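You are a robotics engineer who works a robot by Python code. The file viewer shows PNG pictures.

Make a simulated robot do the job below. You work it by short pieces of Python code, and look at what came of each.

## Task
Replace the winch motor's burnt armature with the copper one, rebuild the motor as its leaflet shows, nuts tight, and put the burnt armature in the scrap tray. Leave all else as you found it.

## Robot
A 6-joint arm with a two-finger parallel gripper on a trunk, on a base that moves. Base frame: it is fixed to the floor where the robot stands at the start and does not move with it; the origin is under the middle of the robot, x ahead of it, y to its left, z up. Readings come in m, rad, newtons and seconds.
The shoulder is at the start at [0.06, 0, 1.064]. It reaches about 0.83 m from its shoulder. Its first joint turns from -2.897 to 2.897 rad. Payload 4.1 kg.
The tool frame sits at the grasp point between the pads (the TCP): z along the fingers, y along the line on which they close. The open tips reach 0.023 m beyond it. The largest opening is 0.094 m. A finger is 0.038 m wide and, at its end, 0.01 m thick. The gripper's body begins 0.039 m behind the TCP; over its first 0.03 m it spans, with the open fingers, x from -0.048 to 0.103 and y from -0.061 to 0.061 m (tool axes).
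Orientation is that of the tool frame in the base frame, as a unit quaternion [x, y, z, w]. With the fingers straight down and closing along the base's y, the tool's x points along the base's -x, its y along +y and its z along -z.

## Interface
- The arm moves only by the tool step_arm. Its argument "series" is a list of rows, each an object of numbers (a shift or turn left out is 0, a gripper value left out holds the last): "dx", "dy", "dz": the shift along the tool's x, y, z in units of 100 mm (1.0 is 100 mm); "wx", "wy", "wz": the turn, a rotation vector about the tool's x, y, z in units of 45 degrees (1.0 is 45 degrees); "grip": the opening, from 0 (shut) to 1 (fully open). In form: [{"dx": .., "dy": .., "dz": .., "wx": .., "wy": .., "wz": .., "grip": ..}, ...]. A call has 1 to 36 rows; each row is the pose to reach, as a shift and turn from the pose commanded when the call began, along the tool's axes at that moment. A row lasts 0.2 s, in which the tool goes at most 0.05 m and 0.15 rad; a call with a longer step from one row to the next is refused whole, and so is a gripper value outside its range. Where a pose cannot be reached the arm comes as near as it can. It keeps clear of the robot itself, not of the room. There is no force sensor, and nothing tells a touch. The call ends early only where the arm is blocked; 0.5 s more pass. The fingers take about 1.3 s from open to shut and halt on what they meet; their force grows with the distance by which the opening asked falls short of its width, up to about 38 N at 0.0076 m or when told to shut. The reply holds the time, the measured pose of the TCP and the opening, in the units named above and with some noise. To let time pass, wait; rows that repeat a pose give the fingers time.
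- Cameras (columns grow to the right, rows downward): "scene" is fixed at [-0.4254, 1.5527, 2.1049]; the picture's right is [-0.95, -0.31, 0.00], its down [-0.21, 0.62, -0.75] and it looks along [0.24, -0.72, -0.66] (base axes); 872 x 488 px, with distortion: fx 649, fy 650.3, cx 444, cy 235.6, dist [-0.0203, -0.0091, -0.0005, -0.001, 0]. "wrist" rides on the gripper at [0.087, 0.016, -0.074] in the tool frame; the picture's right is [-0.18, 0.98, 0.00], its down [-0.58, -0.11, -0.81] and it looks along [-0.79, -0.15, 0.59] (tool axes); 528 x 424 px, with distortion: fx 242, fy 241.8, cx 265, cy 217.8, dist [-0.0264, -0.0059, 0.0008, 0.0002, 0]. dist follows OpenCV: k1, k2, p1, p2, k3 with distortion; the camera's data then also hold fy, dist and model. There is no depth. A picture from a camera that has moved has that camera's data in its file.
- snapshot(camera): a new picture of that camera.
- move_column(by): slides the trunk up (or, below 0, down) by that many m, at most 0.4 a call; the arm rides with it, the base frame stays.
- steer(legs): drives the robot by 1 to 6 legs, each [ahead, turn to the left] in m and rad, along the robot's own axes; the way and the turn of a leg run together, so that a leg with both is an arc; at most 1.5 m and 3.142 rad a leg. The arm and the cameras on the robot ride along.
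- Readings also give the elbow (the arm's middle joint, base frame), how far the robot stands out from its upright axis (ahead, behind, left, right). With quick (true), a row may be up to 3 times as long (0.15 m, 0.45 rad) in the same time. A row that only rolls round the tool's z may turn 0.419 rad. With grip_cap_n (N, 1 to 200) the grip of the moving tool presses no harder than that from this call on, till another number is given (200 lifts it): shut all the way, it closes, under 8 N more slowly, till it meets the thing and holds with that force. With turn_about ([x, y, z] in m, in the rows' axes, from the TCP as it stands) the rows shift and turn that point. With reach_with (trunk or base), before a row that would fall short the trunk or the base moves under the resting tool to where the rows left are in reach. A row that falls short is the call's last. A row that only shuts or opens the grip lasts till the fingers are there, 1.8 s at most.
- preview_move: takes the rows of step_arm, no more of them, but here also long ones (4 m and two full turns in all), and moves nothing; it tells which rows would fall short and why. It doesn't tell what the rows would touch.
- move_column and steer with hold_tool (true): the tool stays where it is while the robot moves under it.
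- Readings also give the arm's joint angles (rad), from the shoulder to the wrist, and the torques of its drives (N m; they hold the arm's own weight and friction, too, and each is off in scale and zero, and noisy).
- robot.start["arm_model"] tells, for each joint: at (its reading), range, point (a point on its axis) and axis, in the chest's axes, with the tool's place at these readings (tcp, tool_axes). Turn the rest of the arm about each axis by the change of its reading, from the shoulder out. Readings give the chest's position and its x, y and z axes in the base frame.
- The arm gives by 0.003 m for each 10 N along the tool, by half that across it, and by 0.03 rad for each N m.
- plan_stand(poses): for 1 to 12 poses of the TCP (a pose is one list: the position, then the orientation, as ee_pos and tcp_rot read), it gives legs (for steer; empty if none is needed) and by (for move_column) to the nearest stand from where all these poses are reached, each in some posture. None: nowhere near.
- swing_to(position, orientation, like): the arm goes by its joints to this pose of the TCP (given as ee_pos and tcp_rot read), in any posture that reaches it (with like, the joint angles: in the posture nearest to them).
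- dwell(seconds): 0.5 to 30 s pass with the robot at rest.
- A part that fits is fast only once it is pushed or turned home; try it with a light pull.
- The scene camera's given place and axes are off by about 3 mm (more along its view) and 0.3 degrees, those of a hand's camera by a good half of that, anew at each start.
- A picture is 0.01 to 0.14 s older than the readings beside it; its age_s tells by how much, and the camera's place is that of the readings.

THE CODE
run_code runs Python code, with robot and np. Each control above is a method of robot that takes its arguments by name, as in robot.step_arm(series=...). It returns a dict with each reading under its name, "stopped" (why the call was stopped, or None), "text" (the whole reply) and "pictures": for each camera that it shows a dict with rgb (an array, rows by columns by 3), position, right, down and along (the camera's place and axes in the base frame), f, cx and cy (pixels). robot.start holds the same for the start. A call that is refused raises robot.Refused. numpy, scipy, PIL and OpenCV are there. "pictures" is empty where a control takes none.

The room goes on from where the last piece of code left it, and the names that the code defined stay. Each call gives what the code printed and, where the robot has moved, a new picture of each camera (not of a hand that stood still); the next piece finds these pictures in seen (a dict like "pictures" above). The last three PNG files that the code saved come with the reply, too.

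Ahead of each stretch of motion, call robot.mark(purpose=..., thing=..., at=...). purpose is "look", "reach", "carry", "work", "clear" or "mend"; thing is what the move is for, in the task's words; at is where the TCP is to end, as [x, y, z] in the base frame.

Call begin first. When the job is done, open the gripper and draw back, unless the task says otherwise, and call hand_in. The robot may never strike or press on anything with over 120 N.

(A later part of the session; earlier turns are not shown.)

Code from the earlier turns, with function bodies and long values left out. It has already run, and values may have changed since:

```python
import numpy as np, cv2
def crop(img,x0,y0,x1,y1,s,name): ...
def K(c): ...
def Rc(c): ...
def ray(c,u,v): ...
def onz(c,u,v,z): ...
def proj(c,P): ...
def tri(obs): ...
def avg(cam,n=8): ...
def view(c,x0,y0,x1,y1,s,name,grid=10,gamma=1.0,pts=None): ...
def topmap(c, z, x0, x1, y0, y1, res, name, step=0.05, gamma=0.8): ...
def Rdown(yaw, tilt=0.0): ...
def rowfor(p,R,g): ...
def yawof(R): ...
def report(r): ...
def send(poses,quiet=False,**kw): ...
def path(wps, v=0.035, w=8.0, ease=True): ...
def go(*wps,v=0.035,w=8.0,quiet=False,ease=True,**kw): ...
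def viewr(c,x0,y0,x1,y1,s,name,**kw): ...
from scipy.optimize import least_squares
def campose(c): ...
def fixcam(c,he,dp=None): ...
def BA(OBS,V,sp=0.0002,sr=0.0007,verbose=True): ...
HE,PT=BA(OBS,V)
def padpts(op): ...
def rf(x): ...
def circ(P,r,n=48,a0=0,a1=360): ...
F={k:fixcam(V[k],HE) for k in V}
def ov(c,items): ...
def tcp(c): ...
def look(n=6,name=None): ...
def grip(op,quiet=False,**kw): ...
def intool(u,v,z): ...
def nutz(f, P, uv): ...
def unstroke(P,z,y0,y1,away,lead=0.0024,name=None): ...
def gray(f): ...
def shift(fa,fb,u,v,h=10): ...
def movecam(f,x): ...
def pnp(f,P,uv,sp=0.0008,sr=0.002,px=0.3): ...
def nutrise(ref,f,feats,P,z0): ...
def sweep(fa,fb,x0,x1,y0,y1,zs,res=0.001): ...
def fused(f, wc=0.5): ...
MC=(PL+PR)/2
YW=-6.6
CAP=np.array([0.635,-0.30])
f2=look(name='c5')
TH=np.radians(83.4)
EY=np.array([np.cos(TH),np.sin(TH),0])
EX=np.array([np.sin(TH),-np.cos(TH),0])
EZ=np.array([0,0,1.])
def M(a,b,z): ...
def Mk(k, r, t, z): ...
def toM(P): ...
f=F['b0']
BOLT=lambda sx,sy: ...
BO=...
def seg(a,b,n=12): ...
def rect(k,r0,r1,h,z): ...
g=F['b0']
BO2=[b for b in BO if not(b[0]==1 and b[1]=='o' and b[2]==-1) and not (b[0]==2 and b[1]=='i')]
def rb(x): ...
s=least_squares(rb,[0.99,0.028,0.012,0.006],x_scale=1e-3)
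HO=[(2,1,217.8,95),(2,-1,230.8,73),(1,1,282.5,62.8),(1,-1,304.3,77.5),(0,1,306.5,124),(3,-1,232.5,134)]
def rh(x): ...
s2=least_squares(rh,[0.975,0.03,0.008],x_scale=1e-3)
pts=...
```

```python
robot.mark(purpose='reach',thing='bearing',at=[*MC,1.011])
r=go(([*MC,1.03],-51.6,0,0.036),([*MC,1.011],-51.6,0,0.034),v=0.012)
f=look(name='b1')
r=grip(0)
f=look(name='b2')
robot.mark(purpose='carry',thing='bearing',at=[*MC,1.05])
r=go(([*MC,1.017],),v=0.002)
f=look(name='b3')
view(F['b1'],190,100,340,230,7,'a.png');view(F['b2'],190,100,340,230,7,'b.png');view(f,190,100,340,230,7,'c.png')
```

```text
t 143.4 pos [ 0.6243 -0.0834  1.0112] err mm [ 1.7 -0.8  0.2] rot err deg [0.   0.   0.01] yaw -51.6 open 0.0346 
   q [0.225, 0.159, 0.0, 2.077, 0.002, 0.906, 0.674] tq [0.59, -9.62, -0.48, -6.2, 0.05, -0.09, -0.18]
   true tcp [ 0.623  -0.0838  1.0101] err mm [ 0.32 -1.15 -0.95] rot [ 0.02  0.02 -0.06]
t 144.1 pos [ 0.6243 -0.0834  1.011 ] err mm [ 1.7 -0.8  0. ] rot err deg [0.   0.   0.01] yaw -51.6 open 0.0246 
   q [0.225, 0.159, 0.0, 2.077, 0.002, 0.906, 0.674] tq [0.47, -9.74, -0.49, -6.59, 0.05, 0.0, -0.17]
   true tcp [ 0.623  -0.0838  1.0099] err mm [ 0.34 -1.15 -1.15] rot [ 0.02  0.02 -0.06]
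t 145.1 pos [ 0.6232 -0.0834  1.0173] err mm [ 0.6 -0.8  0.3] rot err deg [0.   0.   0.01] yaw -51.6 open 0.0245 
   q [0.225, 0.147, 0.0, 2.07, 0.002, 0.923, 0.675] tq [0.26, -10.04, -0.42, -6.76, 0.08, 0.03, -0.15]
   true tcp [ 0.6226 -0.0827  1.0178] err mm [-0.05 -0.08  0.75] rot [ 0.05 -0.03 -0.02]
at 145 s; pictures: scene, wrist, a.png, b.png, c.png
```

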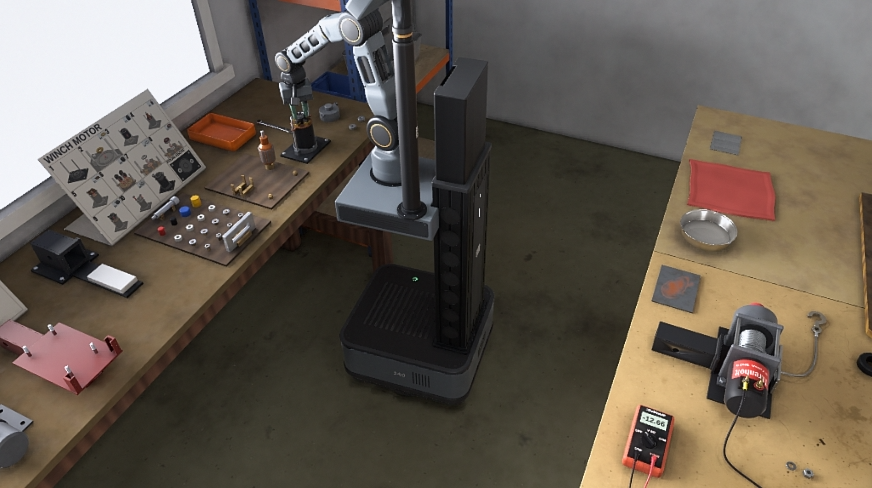

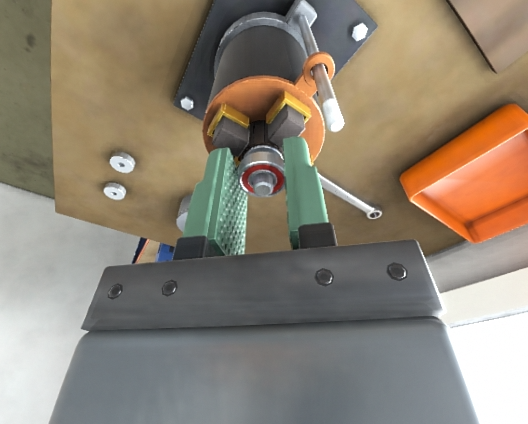

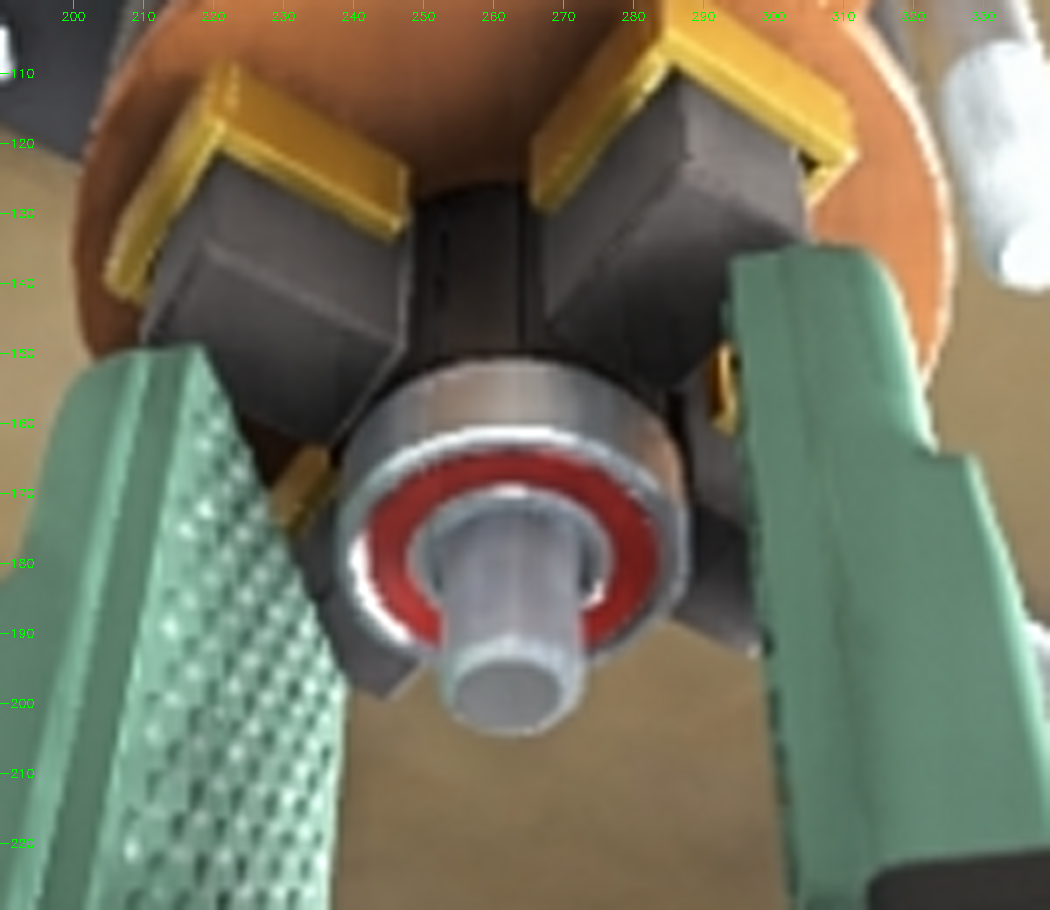

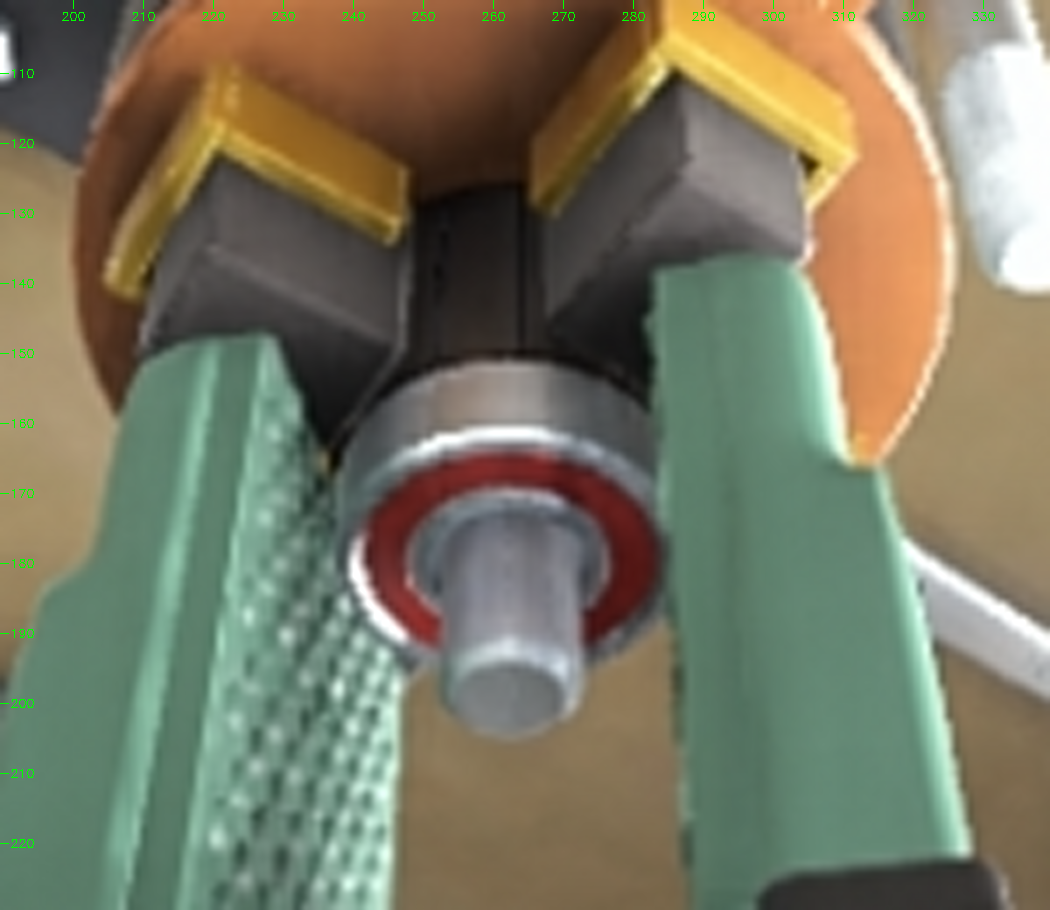

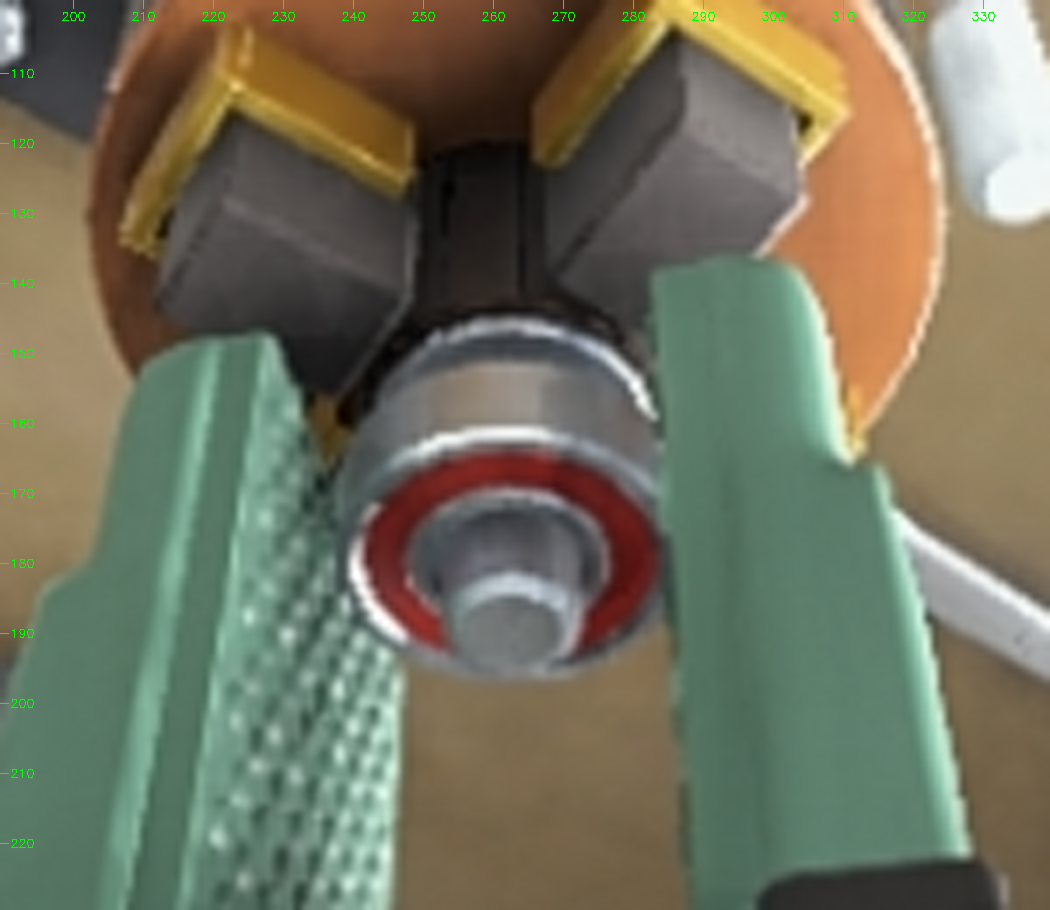

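```python
r=go(([*MC,1.058],),v=0.012)
f=look(10,name='b4'); F['b4']=f=fused(f)
view(f,205,45,325,170,10,'a.png',gamma=0.75)
BRG=M(-0.06,0.21,0)[:2]
robot.mark(purpose='carry',thing='bearing',at=[*BRG,0.891])
r=go((M(-0.04,0.10,1.065),-25),(M(-0.06,0.20,1.01),YW),([*BRG,0.95],YW),([*BRG,0.905],YW))
f=look(10,name='b5'); F['b5']=f=fused(f)
view(f,80,60,528,424,3,'b.png',grid=20)
```

```text
t 146.5 pos [ 0.6222 -0.0828  1.0591] err mm [-0.4 -0.2  1.1] rot err deg [0.   0.   0.01] yaw -51.6 open 0.0245 
   q [0.225, 0.084, 0.0, 2.011, 0.002, 1.047, 0.675] tq [0.23, -9.44, -0.5, -7.16, 0.0, 0.0, -0.18]
   true tcp [ 0.6219 -0.082   1.0585] err mm [-0.74  0.6   0.54] rot [-0.01 -0.03  0.06]
t 149.2 pos [0.5872 0.1322 0.9046] err mm [ 0.  -0.7 -0.4] rot err deg [ 0.12  0.11 -0.05] yaw -6.7 open 0.0245 
   q [-0.382, 0.349, 0.0, 2.217, 0.005, 0.578, 0.494] tq [0.02, -11.43, -0.47, -4.6, -0.03, -0.07, -0.11]
   true tcp [0.5892 0.1348 0.9052] err mm [2.   1.87 0.19] rot [-0.02  0.22  0.1 ]
at 149 s; pictures: scene, wrist, a.png, b.png
```

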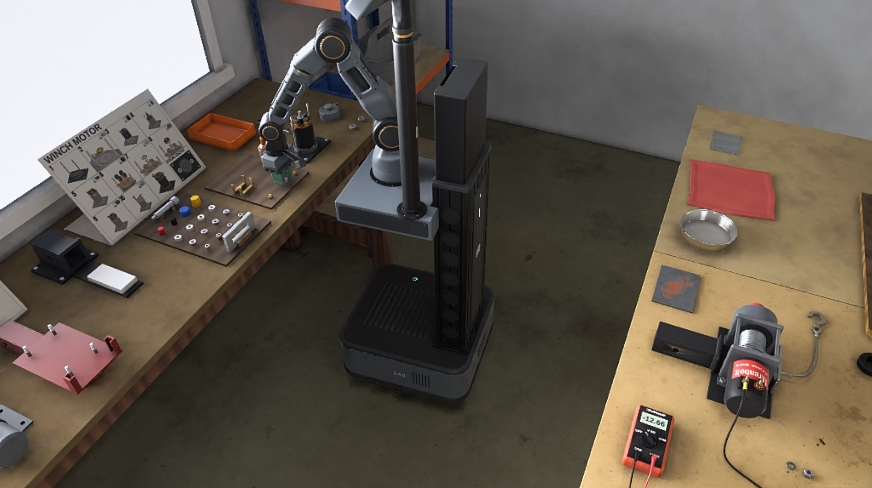

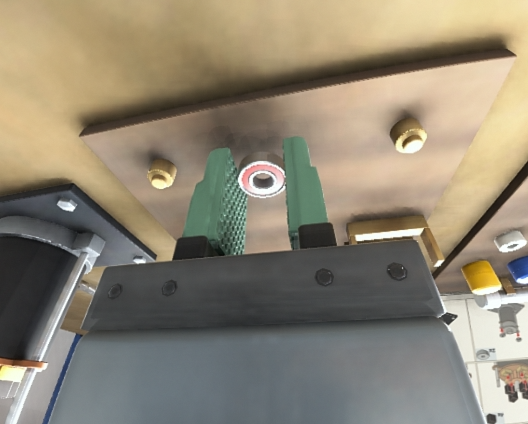

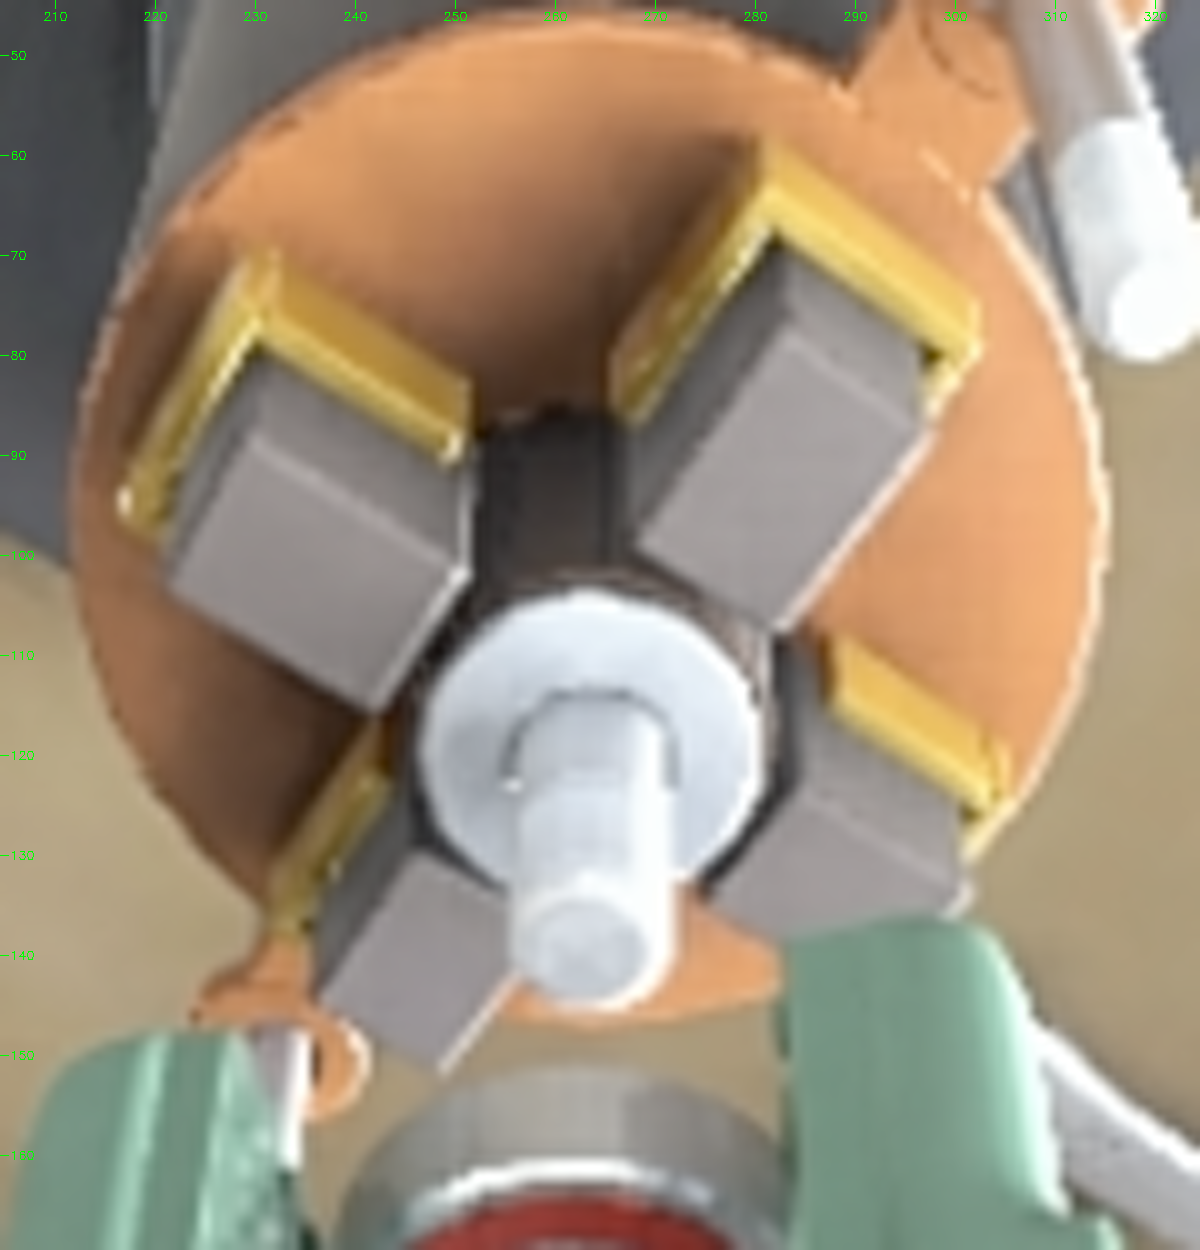

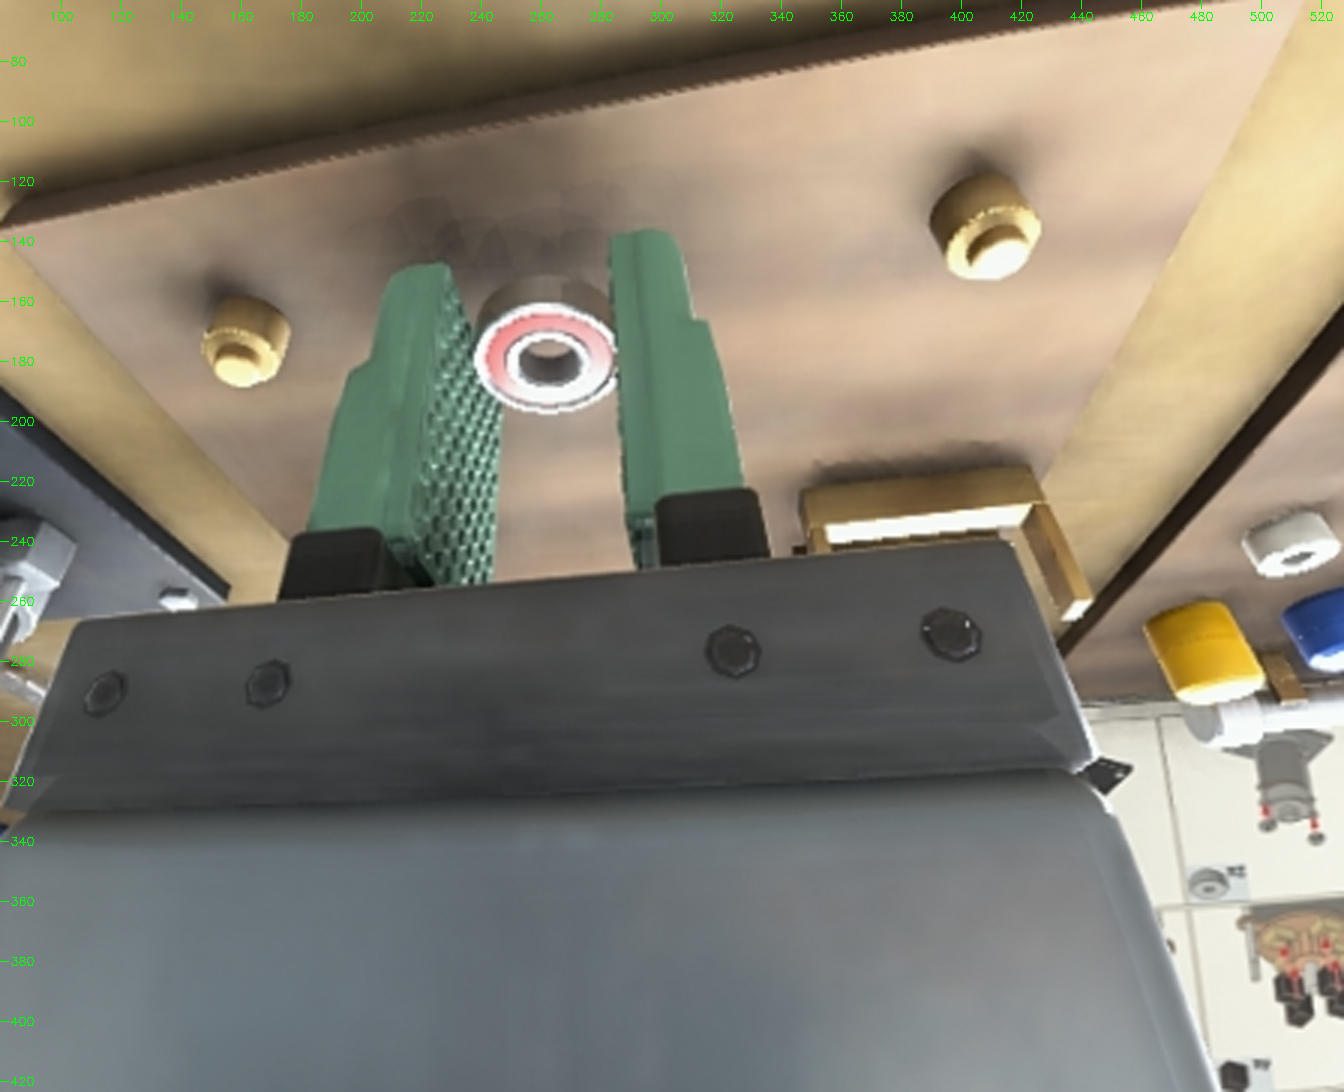

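```python
g=pnp(F['b4'],[M(0,.047,1.0125),M(0,0,1.0083),Mk(2,.0282,.0054,.9866),Mk(3,.0282,.0054,.9866),Mk(1,.0282,.0054,.9866)],[(319,75.5),(262.5,139.3),(221,102.8),(248.6,152),(283,78.5)]); print(g['res'],g['dx']*1000)
F['b4']=g
for z in [0.985,0.986,0.987,0.988]:
    print(z,[toM(onz(g,*uv,z)).round(4)[:2]*1000 for uv in [(246.5,118.5),(280.6,119.5),(263.5,103.8)]])
pts=np.concatenate([circ(M(0,0,0.9865),0.011),circ(M(0,0,0.9845),0.013)])
view(g,235,85,295,150,16,'a.png',pts=proj(g,pts),gamma=0.6,grid=5)
view(F['b5'],60,110,200,210,9,'b.png')
view(F['l0'],20,80,220,150,6,'c.png')
```

```text
[[ 0.0315  0.0575]
 [ 0.6449  0.2756]
 [-0.0147  0.1967]
 [-0.5028 -0.2727]
 [-0.0631 -0.4143]] [ 0.1811  0.2595  0.3921  0.3068  0.7699 -0.1218]
0.985 [array([-9.1, -6.4]), array([10.1,  5.8]), array([-5.5,  8.4])]
0.986 [array([-9.4, -5.9]), array([9.7, 6.3]), array([-5.8,  8.8])]
0.987 [array([-9.7, -5.3]), array([9.3, 6.7]), array([-6.1,  9.3])]
0.988 [array([-9.9, -4.8]), array([8.9, 7.2]), array([-6.4,  9.7])]
at 149 s; pictures: a.png, b.png, c.png
```

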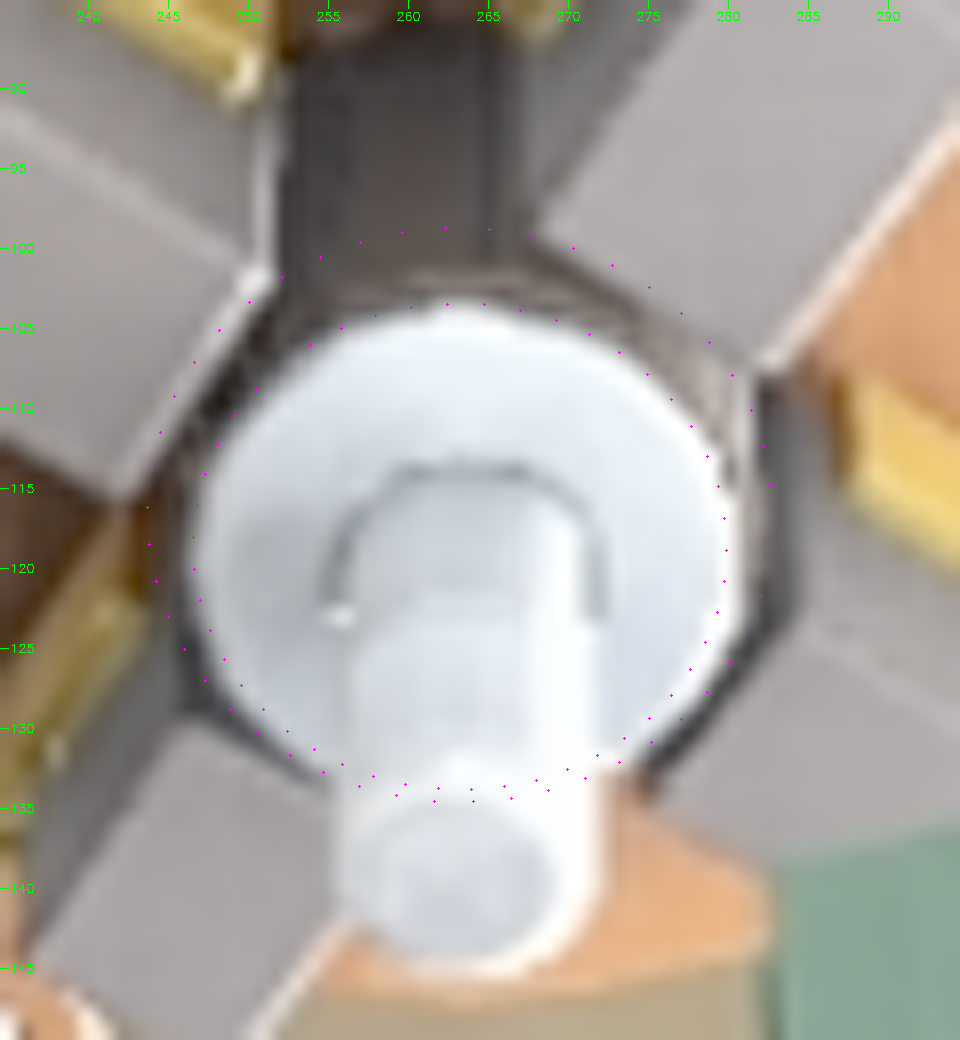

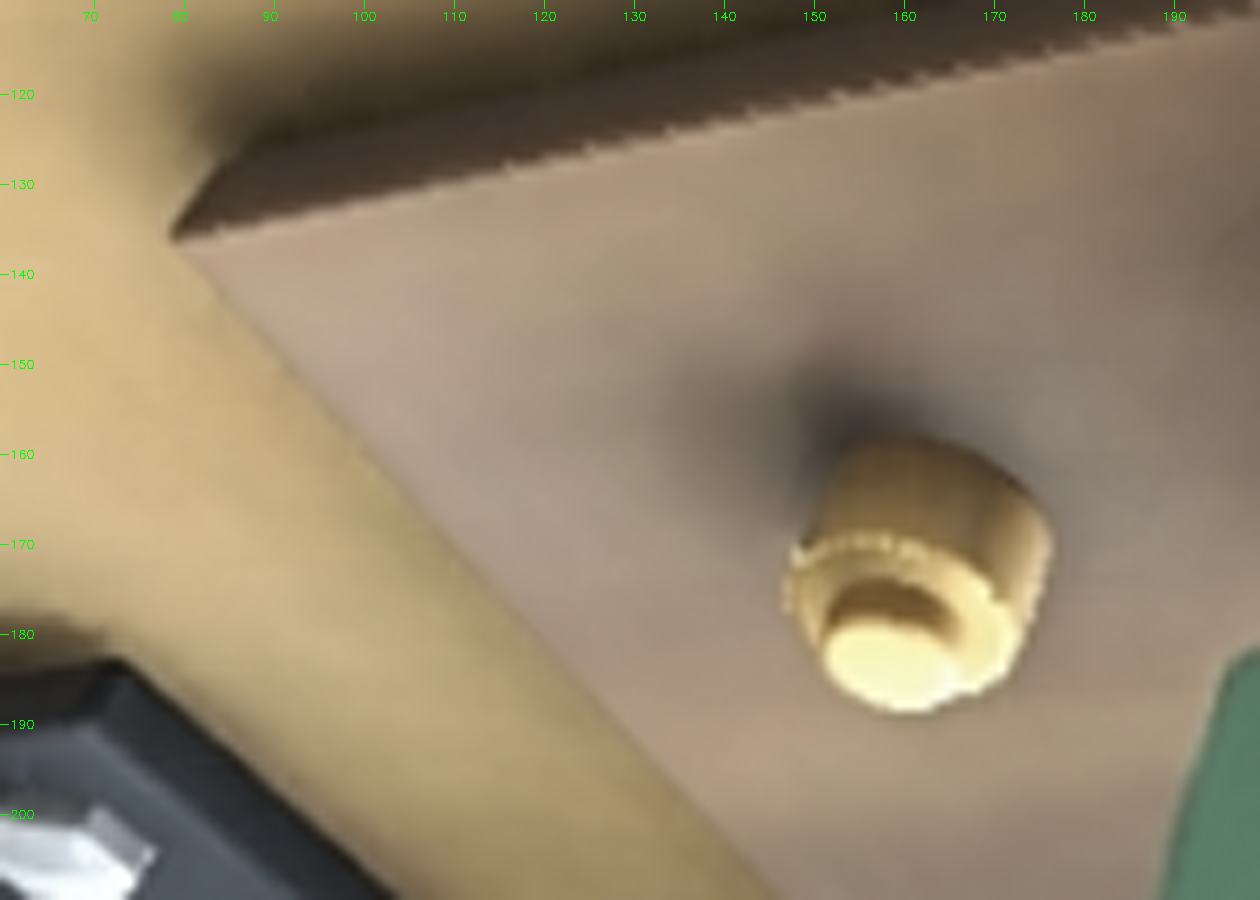

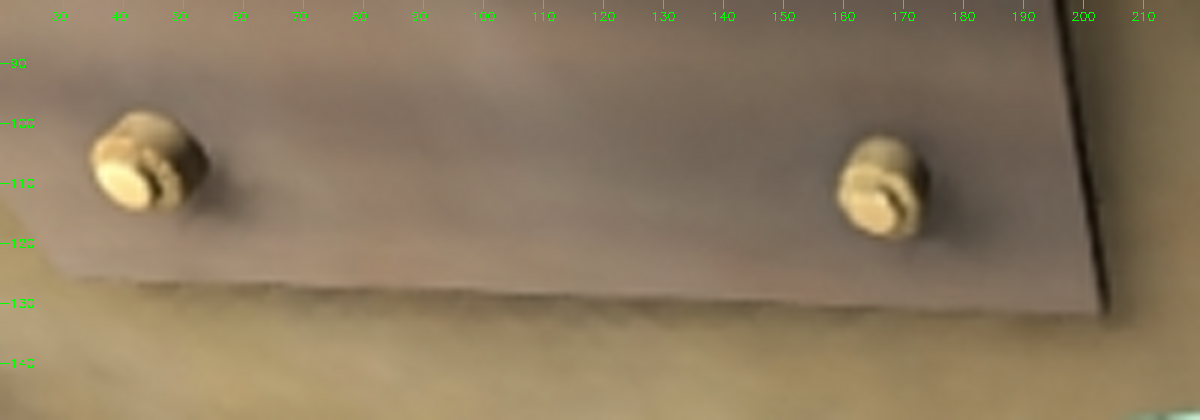

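```python
print('peg1',tri([(F['b5'],158.3,183.3),(F['l0'],165,114),(F['W2'],459.5,14.5)]))
print('peg2',tri([(F['b5'],412.5,145),(F['l0'],40.5,110)]))
print('corner',tri([(F['b5'],78.8,136),(F['l0'],202.5,131.7),(F['W0'],483,172)]))
c=tri([(F['b5'],78.8,136),(F['l0'],202.5,131.7)])[0]; print(c,nutz(F['b5'],c,(87,125.5)))
r=go(([*BRG,0.8915],),v=0.005)
f=look(name='b6')
view(f,200,110,330,220,8,'a.png')
```

```text
peg1 (array([0.5797, 0.0733, 0.8816]), [0.6, 0.7, 0.6])
peg2 (array([0.5943, 0.2083, 0.8805]), [0.1, 0.1])
corner (array([0.5458, 0.0422, 0.8665]), [1.4, 1.0, 1.3])
[0.5465 0.0422 0.8678] 0.8582946776393121
t 150.3 pos [0.5874 0.133  0.8908] err mm [ 0.2  0.1 -0.7] rot err deg [ 0.12  0.11 -0.05] yaw -6.7 open 0.0245 
   q [-0.382, 0.387, 0.0, 2.22, 0.005, 0.536, 0.496] tq [0.13, -11.72, -0.43, -4.81, -0.06, 0.05, -0.15]
   true tcp [0.5866 0.1321 0.8923] err mm [-0.55 -0.73  0.83] rot [-0.04  0.06 -0.02]
at 150 s; pictures: scene, wrist, a.png
```

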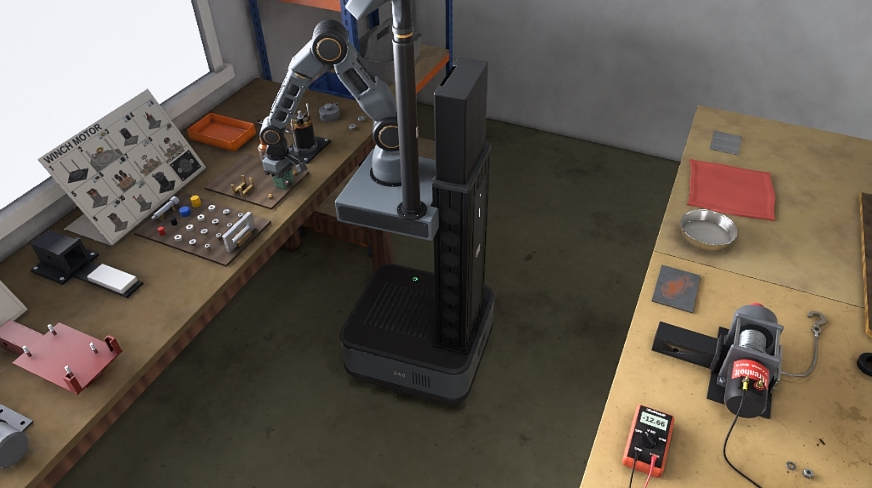

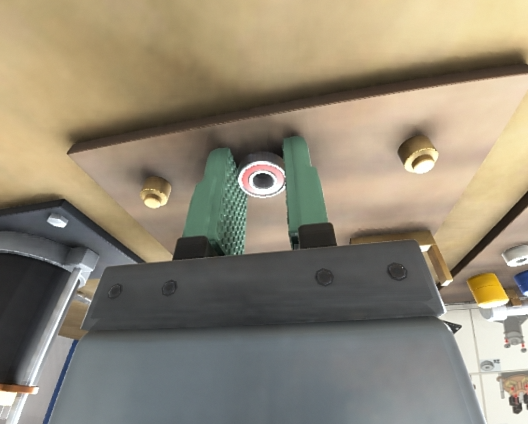

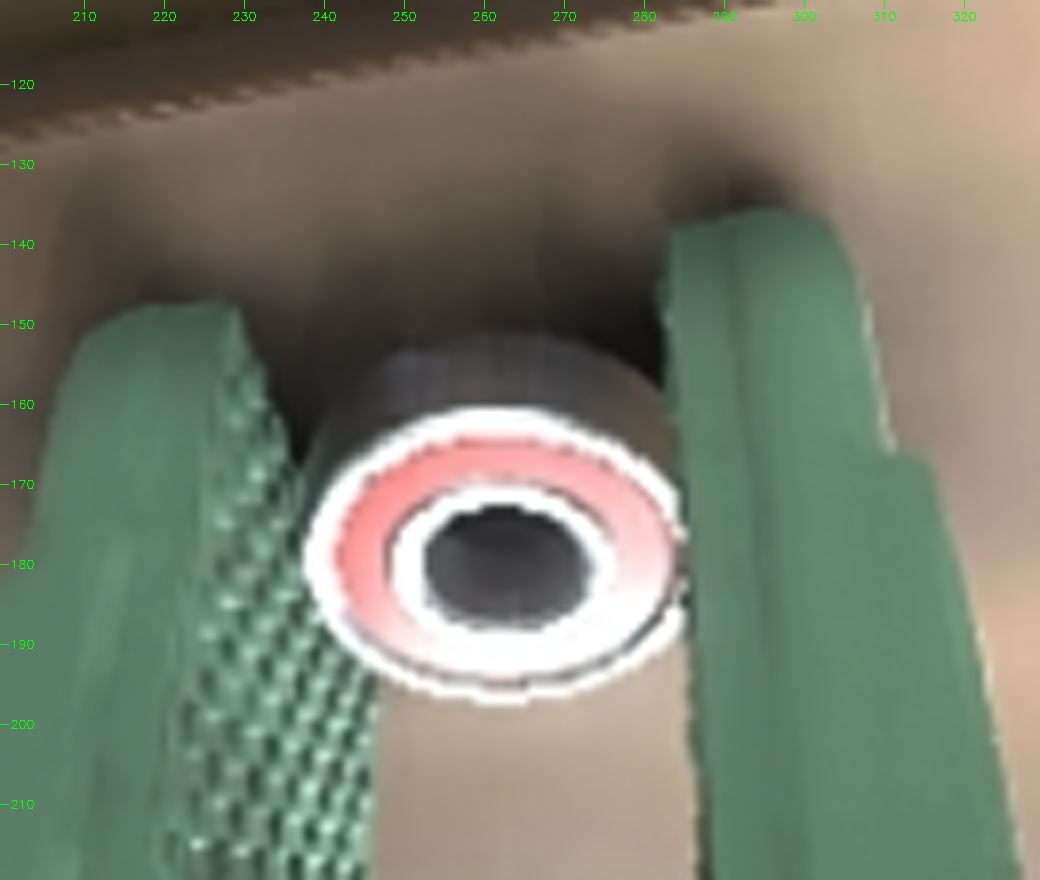

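```python
r=go(([*BRG,0.8900],),v=0.005)
f=look(name='b7')
robot.mark(purpose='clear',thing='bearing',at=[*BRG,0.93])
grip(0.036)
f2=look(name='b8'); print(shift(f,f2,262,180,8),shift(f,f2,420,160,8),shift(F['b6'],f,420,160,8))
view(f2,200,110,330,220,8,'a.png')
RB=0.0335
P=Mk(2,RB,0,1.04)
robot.mark(purpose='reach',thing='near brush',at=list(Mk(2,RB,0,1.0012)))
r=go(([*BRG,0.93],),(M(-0.06,0.19,1.02),YW,0,0.03),(M(-0.045,0.08,1.06),YW,0,0.024),(Mk(2,RB,0,1.035),YW,0,0.022))
f=look(10,name='k2a'); F['k2a']=f=fused(f)
def brushmodel(ks=range(4)): return np.concatenate([rect(k,0.0132,0.0282,0.0054,0.9866) for k in ks]+[rect(k,0.0135,0.0307,0.0083,0.9767) for k in range(4)])
view(f,200,100,340,230,8,'b.png',pts=proj(f,brushmodel()))
```

```text
t 150.6 pos [0.5875 0.133  0.8908] err mm [0.3 0.1 0.8] rot err deg [ 0.11 -0.01 -0.05] yaw -6.7 open 0.0245 
   q [-0.382, 0.387, 0.0, 2.218, 0.003, 0.536, 0.496] tq [-0.13, -9.76, -0.47, -4.63, -0.02, -0.22, -0.14]
   true tcp [0.5868 0.1321 0.8923] err mm [-0.4  -0.75  2.3 ] rot [-0.05  0.02 -0.04]
t 151.4 pos [0.5874 0.1333 0.8906] err mm [0.2 0.4 0.6] rot err deg [ 0.    0.   -0.05] yaw -6.7 open 0.0357 
   q [-0.384, 0.389, 0.0, 2.22, 0.0, 0.534, 0.501] tq [0.6, -10.82, -0.53, -4.09, -0.03, -0.11, -0.17]
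   true tcp [0.5876 0.1327 0.8908] err mm [ 0.44 -0.19  0.77] rot [-0.14  0.06 -0.05]
[-0.46  0.51] [-0.42  0.68] [-0.06 -0.2 ]
t 154.0 pos [ 0.5888 -0.0803  1.0346] err mm [-0.6 -1.5 -0.4] rot err deg [ 0.09 -0.35 -0.05] yaw -6.7 open 0.0223 
   q [0.237, 0.021, 0.0, 2.162, 0.003, 0.956, -0.124] tq [-0.29, -7.97, -0.72, -6.64, -0.02, -0.09, -0.12]
   true tcp [ 0.5895 -0.0788  1.0346] err mm [ 0.18 -0.06 -0.41] rot [-0.04 -0.26 -0.02]
at 154 s; pictures: scene, wrist, a.png, b.png
```

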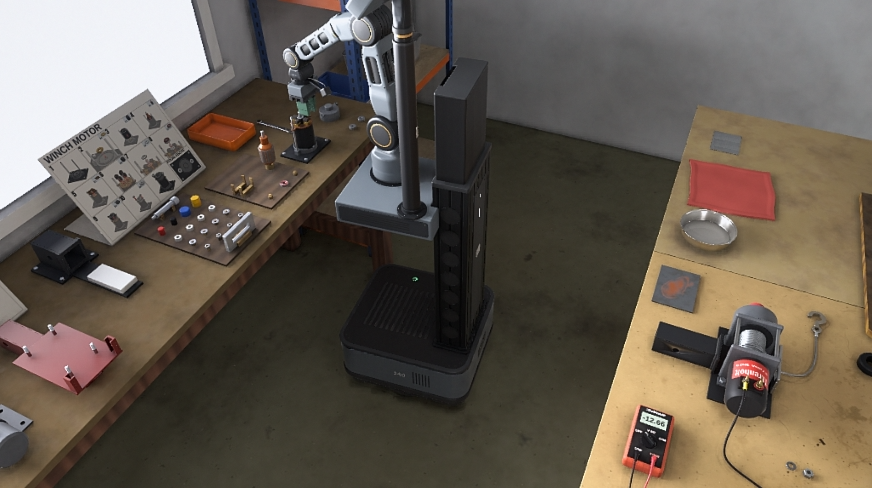

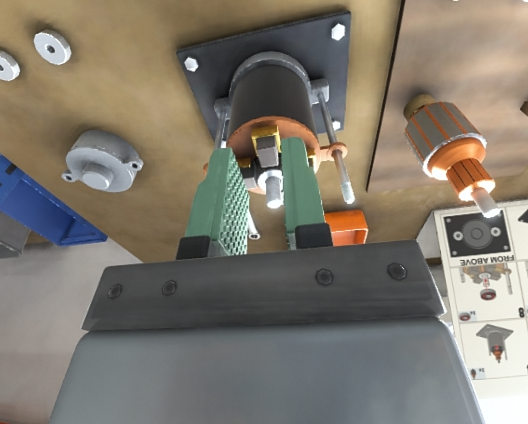

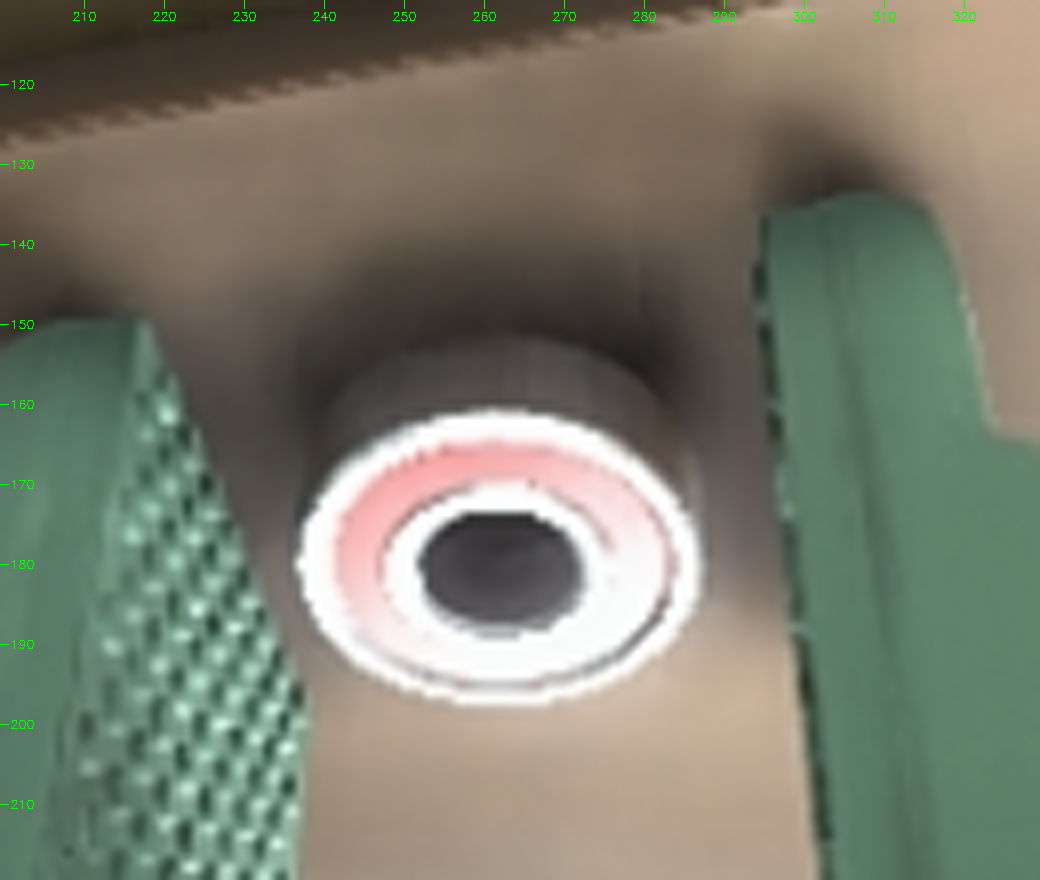

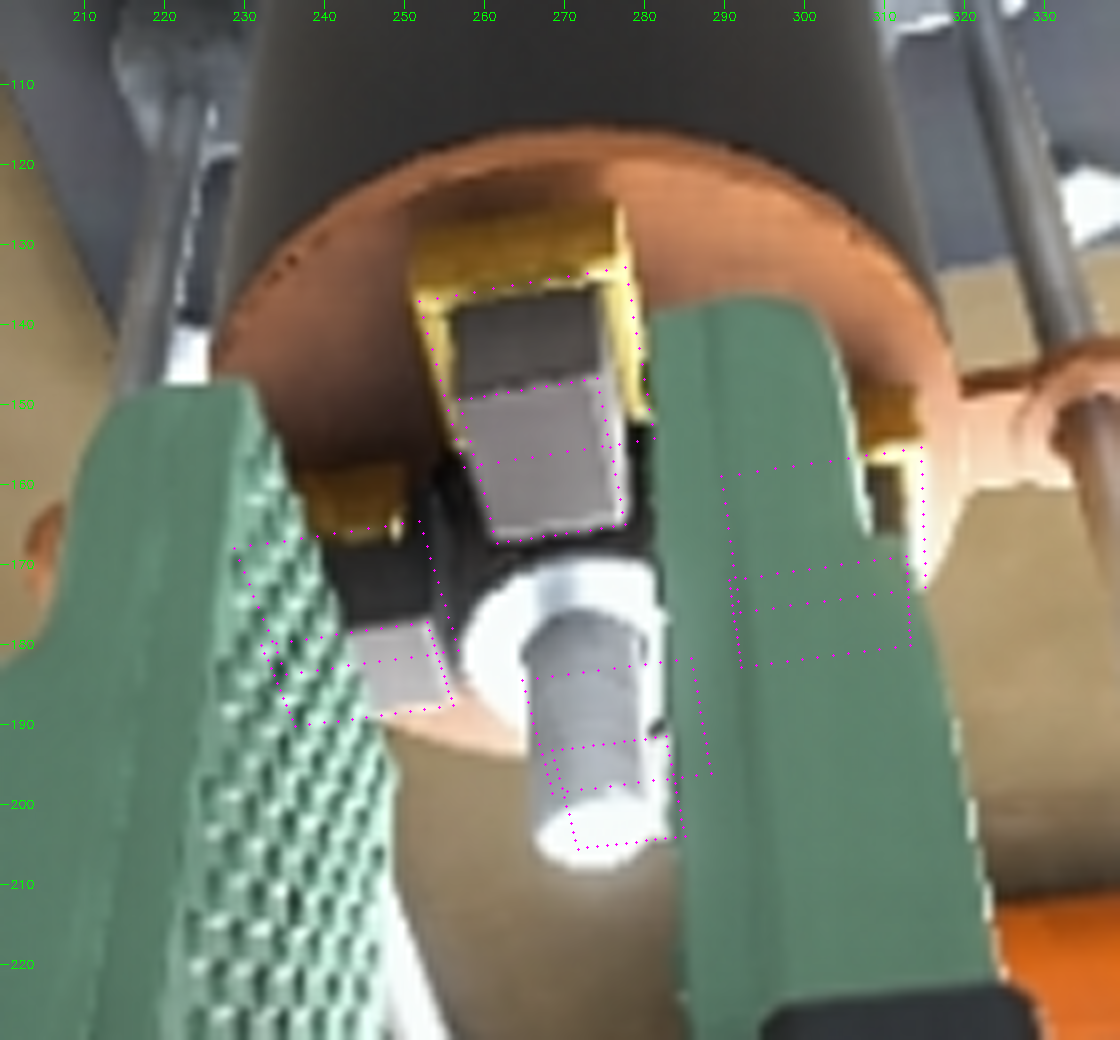

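```python
ZB=1.0012
r=go((Mk(2,RB,0,ZB),YW,0,0.020),v=0.009)
f=look(10,name='k2b')
r=grip(0)
f=look(10,name='k2c')
robot.mark(purpose='carry',thing='near brush',at=list(Mk(2,RB,0,1.04)))
r=go((Mk(2,RB,0,ZB+0.006),),v=0.002)
f=look(10,name='k2d')
view(F['k2b'],215,125,325,245,9,'a.png',gamma=.7);view(F['k2c'],215,125,325,245,9,'b.png',gamma=.7);view(f,215,125,325,245,9,'c.png',gamma=.7)
```

```text
t 155.3 pos [ 0.5896 -0.0778  1.0004] err mm [ 0.2  1.  -0.8] rot err deg [-0.01 -0.23 -0.05] yaw -6.7 open 0.0204 
   q [0.234, 0.082, 0.0, 2.208, 0.002, 0.848, -0.119] tq [0.13, -8.62, -0.5, -6.33, 0.05, -0.04, -0.12]
   true tcp [ 0.5908 -0.078   1.0007] err mm [ 1.46  0.82 -0.54] rot [-0.08 -0.15  0.01]
t 155.9 pos [ 0.5895 -0.0776  1.0006] err mm [ 0.1  1.2 -0.6] rot err deg [-0.01 -0.23 -0.05] yaw -6.7 open 0.011 
   q [0.234, 0.082, 0.0, 2.208, 0.002, 0.85, -0.119] tq [0.35, -8.35, -0.51, -6.22, 0.03, -0.01, -0.17]
   true tcp [ 0.5908 -0.0778  1.0009] err mm [ 1.46  1.01 -0.33] rot [-0.09 -0.16  0.01]
t 157.0 pos [ 0.5884 -0.079   1.0063] err mm [-1.  -0.2 -0.9] rot err deg [-0.01 -0.23 -0.05] yaw -6.7 open 0.011 
   q [0.237, 0.07, 0.0, 2.203, 0.002, 0.869, -0.12] tq [0.54, -8.99, -0.14, -6.73, 0.09, 0.09, -0.19]
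   true tcp [ 0.5893 -0.0789  1.0075] err mm [-0.09 -0.16  0.27] rot [-0.02 -0.11  0.03]
at 157 s; pictures: scene, wrist, a.png, b.png, c.png
```

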